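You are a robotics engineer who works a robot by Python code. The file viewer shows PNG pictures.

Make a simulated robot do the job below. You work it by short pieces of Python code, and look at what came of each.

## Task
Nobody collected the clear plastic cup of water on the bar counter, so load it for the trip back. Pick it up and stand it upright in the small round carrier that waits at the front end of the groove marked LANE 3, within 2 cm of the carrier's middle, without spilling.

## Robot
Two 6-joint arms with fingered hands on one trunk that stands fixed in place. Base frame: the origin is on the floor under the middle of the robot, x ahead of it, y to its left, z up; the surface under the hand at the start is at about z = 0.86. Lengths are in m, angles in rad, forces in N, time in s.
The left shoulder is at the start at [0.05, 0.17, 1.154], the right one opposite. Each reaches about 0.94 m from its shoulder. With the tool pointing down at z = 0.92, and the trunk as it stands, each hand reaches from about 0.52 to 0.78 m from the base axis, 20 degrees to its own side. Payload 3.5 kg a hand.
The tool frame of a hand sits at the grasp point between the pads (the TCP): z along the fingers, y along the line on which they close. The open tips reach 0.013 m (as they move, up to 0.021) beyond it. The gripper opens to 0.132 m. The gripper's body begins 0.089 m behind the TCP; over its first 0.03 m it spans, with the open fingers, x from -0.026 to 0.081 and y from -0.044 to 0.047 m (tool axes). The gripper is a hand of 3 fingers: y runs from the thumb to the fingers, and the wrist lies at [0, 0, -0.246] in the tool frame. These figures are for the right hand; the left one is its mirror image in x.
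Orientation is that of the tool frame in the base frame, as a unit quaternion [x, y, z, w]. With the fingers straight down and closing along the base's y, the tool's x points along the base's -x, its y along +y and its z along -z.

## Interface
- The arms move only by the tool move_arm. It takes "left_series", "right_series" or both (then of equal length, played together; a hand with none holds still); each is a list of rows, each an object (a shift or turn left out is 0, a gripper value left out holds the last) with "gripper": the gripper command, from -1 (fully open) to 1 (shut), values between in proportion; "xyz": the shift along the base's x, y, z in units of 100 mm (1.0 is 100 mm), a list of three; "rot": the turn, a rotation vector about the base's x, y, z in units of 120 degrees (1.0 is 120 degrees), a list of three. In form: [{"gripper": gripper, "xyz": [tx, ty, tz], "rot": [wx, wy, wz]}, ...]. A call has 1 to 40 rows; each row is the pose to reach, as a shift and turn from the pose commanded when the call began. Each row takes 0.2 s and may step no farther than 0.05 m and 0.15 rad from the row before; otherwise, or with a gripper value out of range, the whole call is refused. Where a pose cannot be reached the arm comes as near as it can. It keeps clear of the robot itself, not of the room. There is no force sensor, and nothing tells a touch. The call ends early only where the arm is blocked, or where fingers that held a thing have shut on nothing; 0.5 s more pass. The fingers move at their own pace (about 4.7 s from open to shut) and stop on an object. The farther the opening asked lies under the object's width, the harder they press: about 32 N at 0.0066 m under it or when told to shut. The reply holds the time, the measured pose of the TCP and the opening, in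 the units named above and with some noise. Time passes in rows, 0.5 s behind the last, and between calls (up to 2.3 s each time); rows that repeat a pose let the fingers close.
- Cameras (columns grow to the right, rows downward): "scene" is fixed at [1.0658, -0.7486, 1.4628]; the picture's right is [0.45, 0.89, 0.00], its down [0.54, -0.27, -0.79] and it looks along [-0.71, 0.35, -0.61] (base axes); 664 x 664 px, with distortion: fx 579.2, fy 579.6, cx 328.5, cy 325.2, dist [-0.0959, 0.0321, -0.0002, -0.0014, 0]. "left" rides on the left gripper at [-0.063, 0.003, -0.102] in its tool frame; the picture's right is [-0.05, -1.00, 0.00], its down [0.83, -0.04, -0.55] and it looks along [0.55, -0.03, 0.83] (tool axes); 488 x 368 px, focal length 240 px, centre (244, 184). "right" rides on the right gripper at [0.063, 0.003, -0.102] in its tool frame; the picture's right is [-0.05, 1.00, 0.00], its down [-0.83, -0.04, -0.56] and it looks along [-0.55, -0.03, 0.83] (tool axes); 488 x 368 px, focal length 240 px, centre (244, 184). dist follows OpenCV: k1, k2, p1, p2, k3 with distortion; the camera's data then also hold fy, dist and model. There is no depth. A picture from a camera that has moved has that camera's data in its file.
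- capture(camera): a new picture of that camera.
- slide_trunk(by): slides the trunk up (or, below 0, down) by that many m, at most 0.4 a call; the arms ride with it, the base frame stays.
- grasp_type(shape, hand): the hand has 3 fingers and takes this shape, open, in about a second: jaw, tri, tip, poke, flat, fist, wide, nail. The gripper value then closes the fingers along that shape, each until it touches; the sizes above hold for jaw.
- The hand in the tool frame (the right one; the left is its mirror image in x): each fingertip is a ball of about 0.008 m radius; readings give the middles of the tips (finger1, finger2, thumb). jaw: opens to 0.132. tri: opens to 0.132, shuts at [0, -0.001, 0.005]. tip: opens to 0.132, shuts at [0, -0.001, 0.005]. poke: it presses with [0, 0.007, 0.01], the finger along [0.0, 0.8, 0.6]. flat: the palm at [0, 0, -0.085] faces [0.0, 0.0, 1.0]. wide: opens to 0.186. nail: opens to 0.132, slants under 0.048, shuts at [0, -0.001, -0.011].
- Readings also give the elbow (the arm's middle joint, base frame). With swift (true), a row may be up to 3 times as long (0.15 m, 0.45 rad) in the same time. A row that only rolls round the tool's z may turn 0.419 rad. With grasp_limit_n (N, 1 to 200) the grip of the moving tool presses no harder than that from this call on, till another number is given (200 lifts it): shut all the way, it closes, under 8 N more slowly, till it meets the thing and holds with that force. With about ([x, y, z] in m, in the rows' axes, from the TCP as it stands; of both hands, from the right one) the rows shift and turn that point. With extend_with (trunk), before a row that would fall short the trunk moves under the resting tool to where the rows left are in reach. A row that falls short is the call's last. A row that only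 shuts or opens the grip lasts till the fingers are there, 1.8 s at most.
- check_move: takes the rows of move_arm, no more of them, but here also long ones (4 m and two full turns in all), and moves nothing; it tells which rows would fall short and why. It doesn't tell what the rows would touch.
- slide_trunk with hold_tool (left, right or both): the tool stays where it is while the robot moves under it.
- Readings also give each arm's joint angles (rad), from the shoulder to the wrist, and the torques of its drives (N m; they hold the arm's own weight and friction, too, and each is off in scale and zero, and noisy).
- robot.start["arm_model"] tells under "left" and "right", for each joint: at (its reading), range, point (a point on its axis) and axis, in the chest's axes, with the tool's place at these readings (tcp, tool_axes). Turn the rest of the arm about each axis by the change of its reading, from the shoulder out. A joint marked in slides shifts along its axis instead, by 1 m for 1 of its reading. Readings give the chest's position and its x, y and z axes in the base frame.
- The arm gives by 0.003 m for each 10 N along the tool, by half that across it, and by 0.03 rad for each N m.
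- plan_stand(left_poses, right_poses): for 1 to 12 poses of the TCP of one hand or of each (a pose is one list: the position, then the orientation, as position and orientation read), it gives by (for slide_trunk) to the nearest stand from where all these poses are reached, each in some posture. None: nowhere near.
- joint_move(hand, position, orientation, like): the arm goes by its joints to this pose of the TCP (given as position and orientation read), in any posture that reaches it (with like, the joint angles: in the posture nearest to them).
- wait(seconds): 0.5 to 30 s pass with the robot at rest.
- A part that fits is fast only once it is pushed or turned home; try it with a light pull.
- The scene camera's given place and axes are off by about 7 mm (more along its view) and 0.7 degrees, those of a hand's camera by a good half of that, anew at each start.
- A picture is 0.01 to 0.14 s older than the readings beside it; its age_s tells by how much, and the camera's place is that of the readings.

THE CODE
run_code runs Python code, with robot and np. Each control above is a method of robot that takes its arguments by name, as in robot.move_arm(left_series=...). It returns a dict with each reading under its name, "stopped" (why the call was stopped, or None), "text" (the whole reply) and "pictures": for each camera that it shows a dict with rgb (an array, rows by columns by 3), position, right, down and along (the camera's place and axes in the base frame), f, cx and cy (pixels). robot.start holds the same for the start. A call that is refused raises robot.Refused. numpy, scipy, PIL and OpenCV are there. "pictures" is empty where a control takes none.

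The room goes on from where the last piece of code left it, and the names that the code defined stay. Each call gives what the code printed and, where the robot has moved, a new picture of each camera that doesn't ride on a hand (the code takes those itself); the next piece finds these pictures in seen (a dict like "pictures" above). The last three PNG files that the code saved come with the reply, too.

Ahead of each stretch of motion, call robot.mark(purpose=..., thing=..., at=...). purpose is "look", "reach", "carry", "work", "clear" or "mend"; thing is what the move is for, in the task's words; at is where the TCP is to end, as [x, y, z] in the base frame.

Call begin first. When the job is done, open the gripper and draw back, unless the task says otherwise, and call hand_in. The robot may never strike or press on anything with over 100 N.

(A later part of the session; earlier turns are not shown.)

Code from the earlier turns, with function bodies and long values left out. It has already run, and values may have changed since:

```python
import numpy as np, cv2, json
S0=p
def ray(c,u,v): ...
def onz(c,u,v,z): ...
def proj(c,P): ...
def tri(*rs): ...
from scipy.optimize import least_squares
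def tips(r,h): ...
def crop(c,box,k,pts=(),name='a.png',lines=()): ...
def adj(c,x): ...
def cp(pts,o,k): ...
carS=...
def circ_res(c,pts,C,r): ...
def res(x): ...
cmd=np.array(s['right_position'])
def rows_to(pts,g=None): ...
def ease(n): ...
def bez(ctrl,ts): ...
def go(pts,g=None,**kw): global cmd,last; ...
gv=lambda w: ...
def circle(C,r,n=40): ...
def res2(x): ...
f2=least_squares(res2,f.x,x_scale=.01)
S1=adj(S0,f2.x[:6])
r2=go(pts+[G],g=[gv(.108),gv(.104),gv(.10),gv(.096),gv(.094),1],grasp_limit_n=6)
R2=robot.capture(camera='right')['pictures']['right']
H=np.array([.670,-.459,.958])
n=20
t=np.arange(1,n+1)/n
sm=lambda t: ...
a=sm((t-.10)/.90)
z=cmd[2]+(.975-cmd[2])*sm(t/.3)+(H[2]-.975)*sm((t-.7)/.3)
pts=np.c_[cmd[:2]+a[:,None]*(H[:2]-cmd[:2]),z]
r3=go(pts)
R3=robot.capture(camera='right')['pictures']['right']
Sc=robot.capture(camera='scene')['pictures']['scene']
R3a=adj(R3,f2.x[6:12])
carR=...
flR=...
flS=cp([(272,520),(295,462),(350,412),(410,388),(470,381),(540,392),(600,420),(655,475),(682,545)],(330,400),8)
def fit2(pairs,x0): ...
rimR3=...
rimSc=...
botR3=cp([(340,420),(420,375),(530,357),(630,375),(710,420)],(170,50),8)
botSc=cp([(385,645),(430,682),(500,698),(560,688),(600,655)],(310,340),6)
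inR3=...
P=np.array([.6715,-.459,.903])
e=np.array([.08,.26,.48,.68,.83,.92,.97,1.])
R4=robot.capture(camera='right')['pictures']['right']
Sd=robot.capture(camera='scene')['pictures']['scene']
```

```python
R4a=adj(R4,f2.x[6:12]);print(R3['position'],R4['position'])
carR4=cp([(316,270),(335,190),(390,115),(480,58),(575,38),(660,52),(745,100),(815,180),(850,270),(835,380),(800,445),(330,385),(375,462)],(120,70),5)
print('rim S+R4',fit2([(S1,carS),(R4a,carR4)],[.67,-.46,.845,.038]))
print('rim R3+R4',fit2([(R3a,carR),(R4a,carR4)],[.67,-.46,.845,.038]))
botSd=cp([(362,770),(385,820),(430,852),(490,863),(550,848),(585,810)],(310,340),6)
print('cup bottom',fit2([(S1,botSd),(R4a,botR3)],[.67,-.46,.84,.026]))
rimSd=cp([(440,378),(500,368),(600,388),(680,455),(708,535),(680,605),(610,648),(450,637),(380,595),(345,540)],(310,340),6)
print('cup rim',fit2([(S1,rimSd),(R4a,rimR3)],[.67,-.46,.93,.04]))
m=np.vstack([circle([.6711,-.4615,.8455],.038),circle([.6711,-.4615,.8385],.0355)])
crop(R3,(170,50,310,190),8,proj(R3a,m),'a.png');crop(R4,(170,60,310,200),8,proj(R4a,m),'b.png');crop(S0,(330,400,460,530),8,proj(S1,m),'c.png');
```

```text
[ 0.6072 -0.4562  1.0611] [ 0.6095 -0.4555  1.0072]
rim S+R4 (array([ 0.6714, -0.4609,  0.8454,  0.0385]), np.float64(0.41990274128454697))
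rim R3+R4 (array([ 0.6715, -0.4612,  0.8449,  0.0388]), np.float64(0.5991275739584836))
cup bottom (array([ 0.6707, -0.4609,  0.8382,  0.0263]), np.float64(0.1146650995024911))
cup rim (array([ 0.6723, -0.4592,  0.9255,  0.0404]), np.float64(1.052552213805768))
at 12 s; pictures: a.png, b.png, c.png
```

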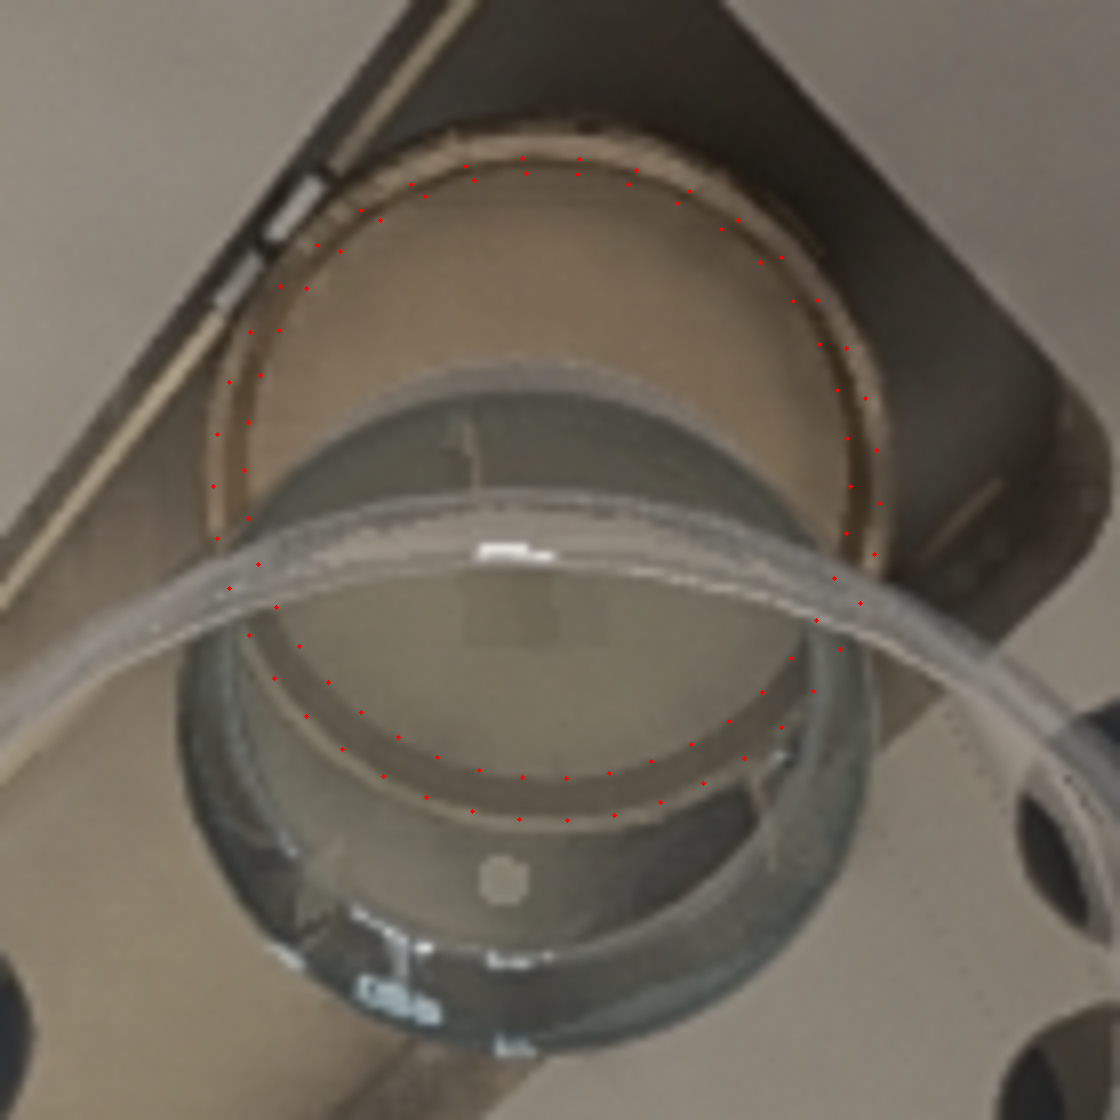

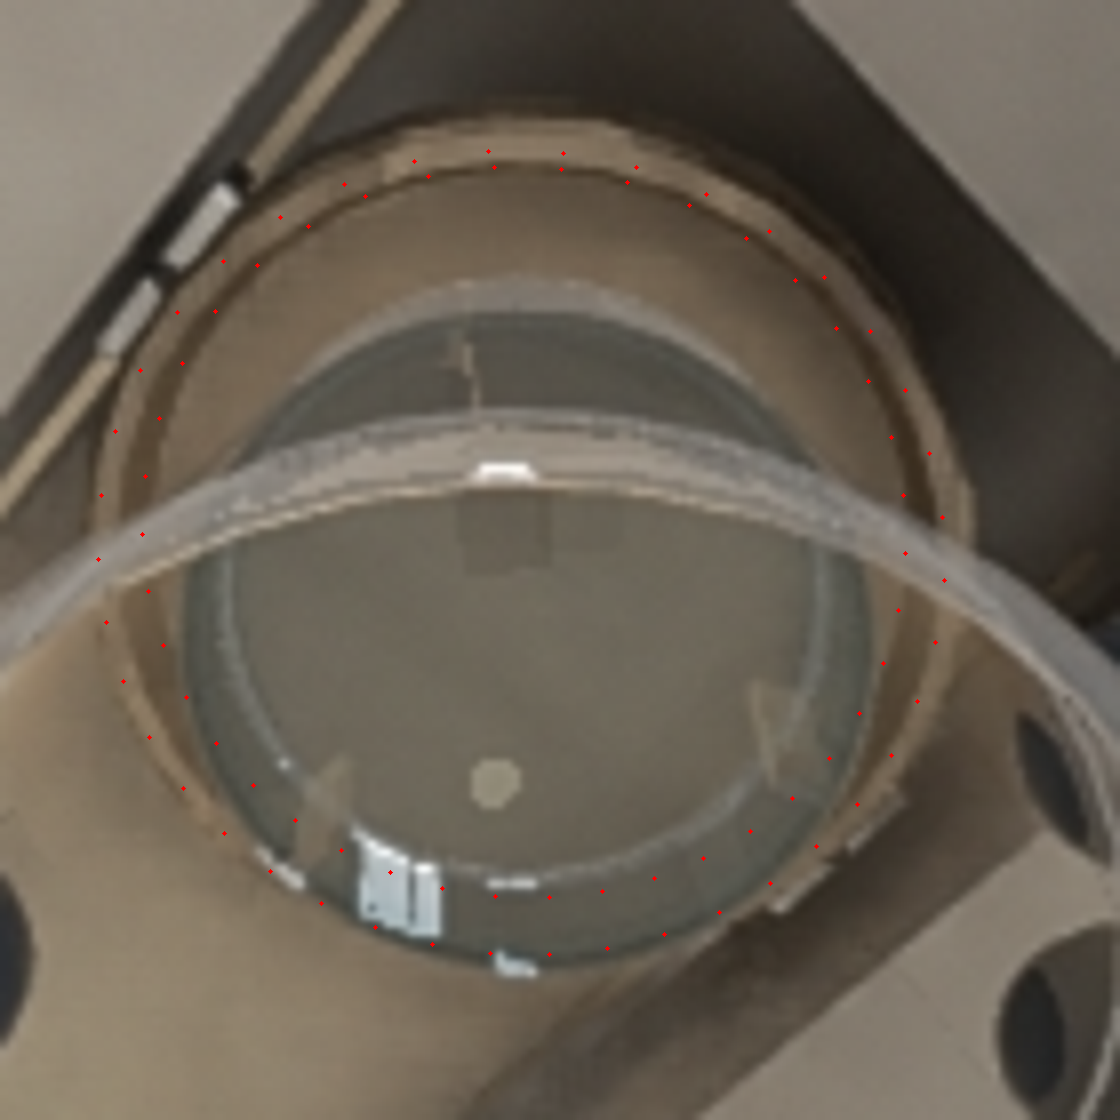

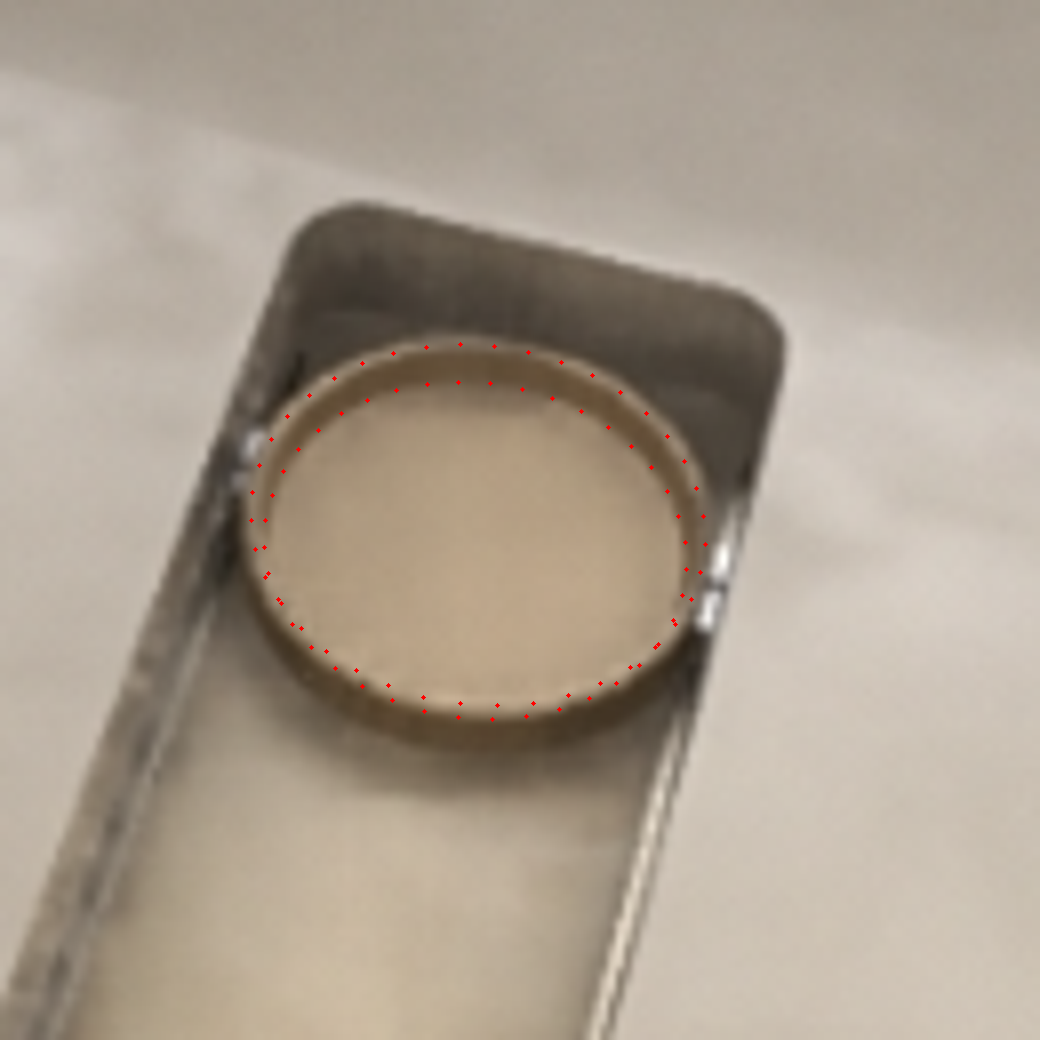

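```python
E=np.array([.62,-.44,1.03])
robot.mark(purpose='clear',thing='clear plastic cup of water',at=[float(v) for v in E])
r5=go([cmd.copy()],g=gv(.108),grasp_limit_n=200)
if r5['right_finger_gap']>.10 and r5['stopped'] is None:
    r6=go(bez([cmd,cmd+[0,0,.07],cmd+[0,0,.115],E],ease(8)),g=-1)
R5=robot.capture(camera='right')['pictures']['right'];Se=robot.capture(camera='scene')['pictures']['scene']
m=np.vstack([circle([.6712,-.4613,.8385],.0263,16),circle([.6712,-.4613,.926],.0405,24)])
crop(R5,(0,0,488,368),3,proj(adj(R5,f2.x[6:12]),m),'a.png')
crop(Se,(310,340,480,510),6,proj(S1,m),'b.png');
```

```text
stopped None cmd [ 0.6715 -0.459   0.903 ]
time_s 13.8
right_position [0.6724, -0.4583, 0.9053]
right_orientation [0.001, 1.0, 0.001, 0.0]
right_finger_gap 0.1075
right_shape jaw
right_fingertips [[0.0122, 0.0618, 0.0049], [-0.0117, 0.0618, 0.0054], [0.0, -0.0634, 0.005]]
right_joint angles [0.431, 1.569, 0.0, 0.265, 0.0, -1.569, -2.002]
right_joint torques [-0.55, 18.99, -0.29, -0.44, -0.05, 0.02, 0.08]
right_elbow [0.5816, -0.4166, 1.1527]
right joints allow a turn about the tool's z of [4.887, -0.873]
chest position [-0.0001, -0.0, 1.1538]
stopped None cmd [ 0.62 -0.44  1.03]
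time_s 16.0
right_position [0.6211, -0.4388, 1.0309]
right_orientation [0.001, 1.0, 0.001, 0.0]
right_finger_gap 0.1312
right_shape jaw
right_fingertips [[0.0121, 0.0743, 0.0053], [-0.012, 0.0739, 0.0048], [0.0002, -0.0755, 0.0038]]
right_joint angles [0.44, 1.766, 0.0, 0.223, 0.0, -1.766, -2.011]
right_joint torques [-0.91, 17.41, -0.11, 4.84, -0.05, -0.09, 0.1]
right_elbow [0.5321, -0.3974, 1.2601]
right joints allow a turn about the tool's z of [4.887, -0.873]
chest position [-0.0002, -0.0, 1.1538]
at 16 s; pictures: scene, a.png, b.png
```

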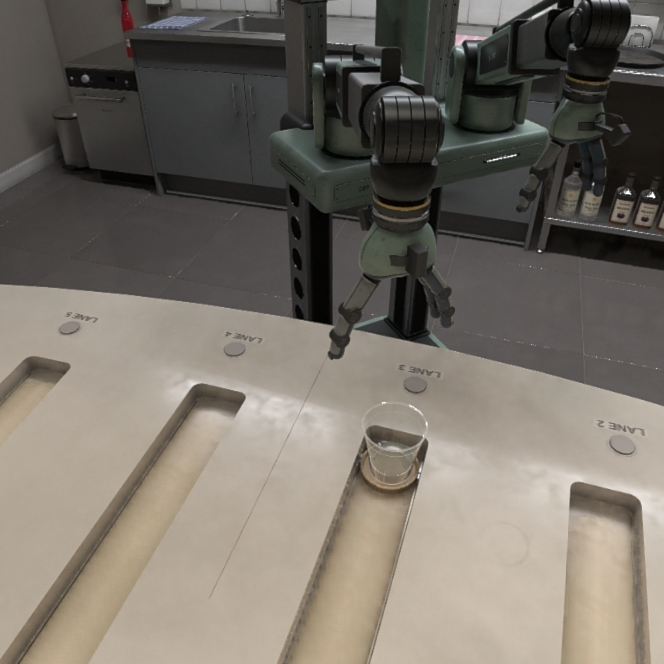

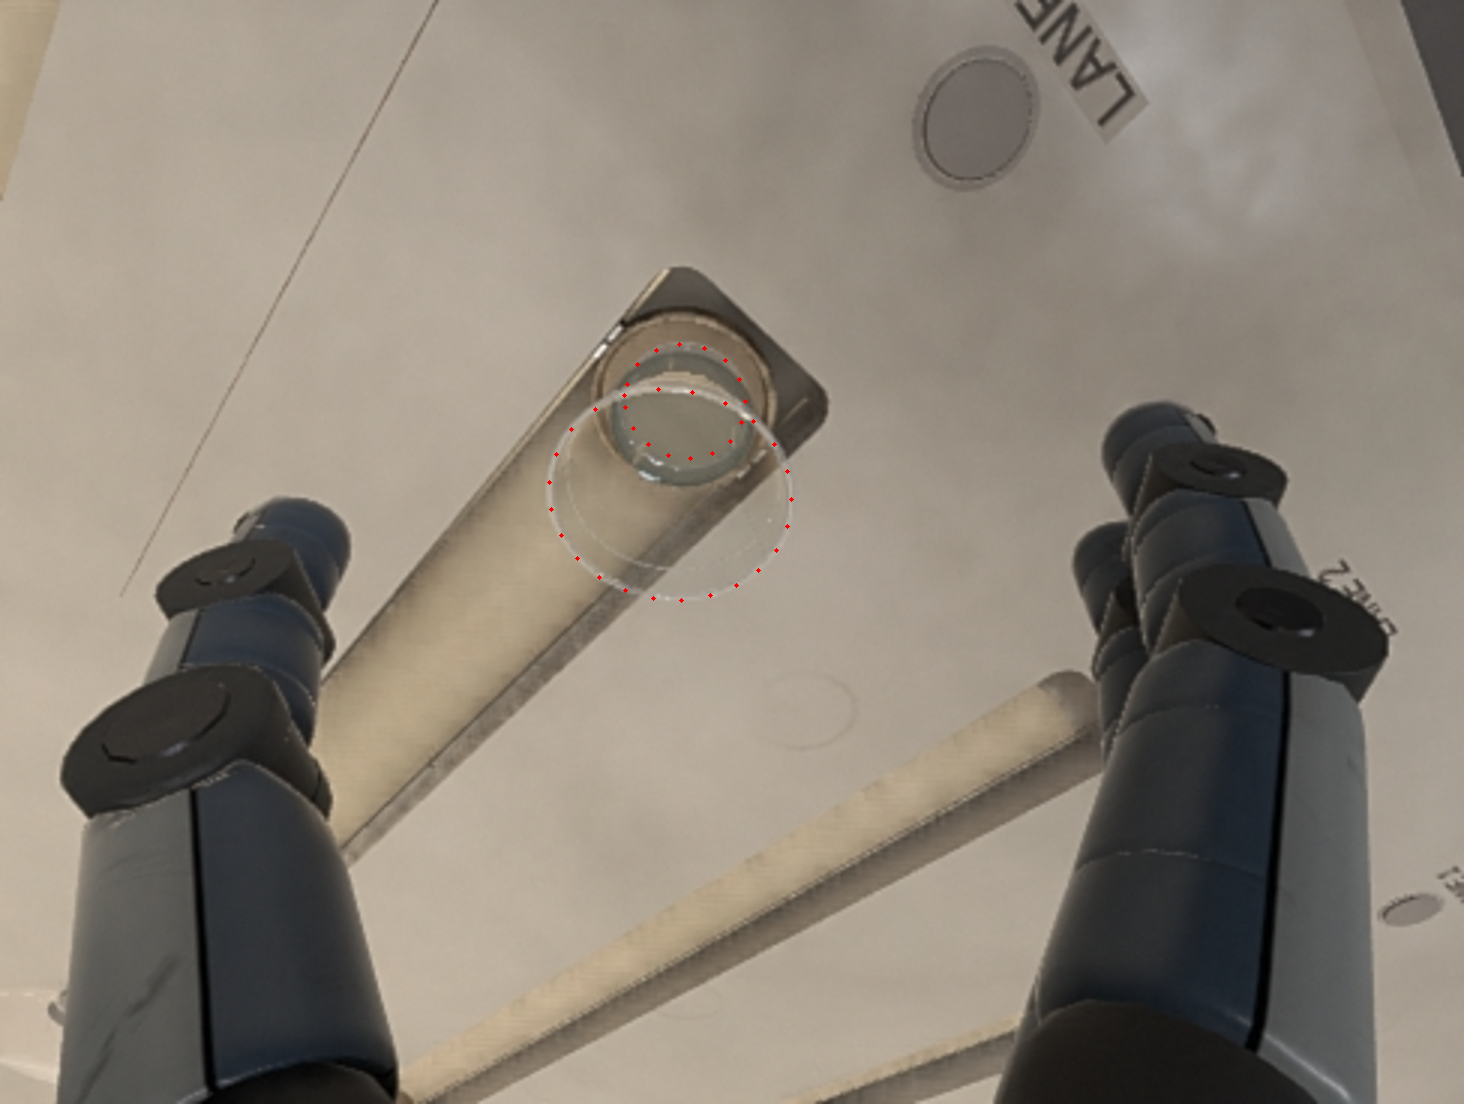

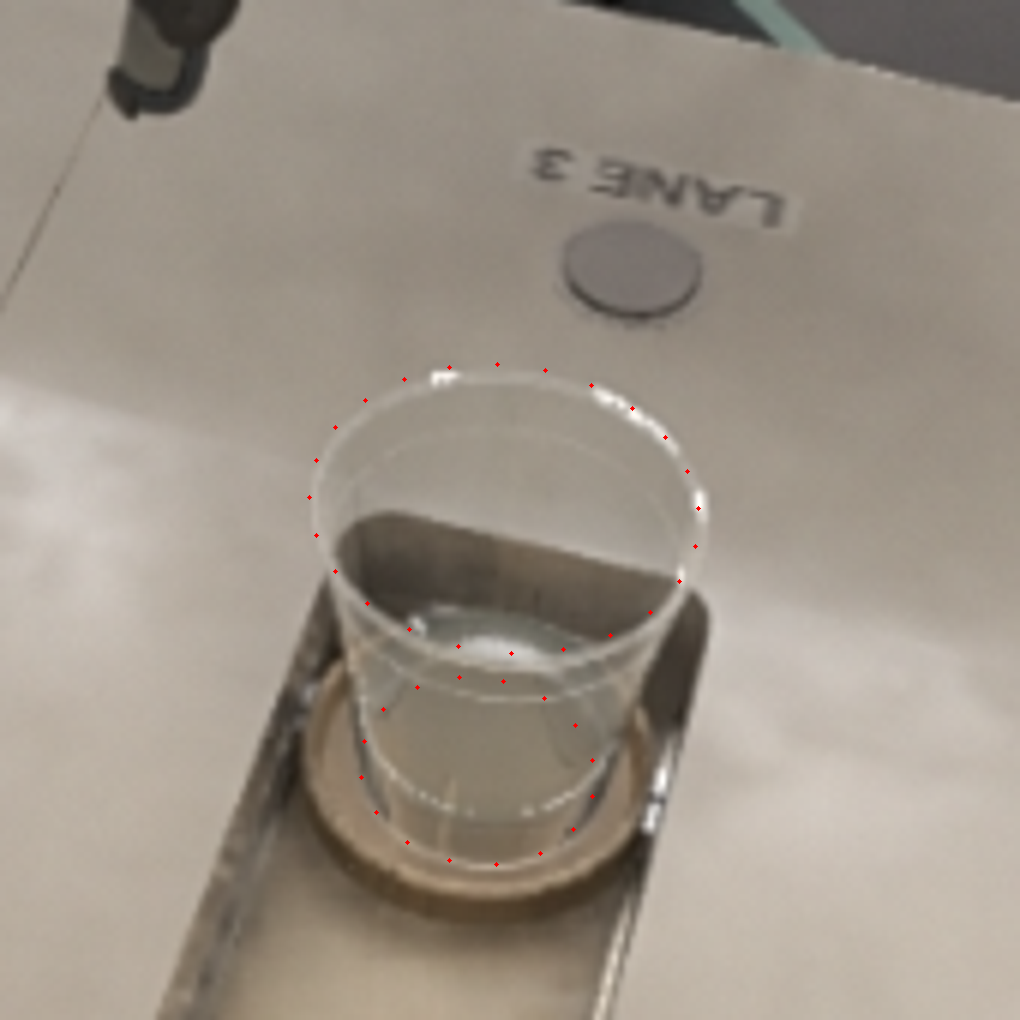

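Request:
hand_in()

```text
Handed in.
```

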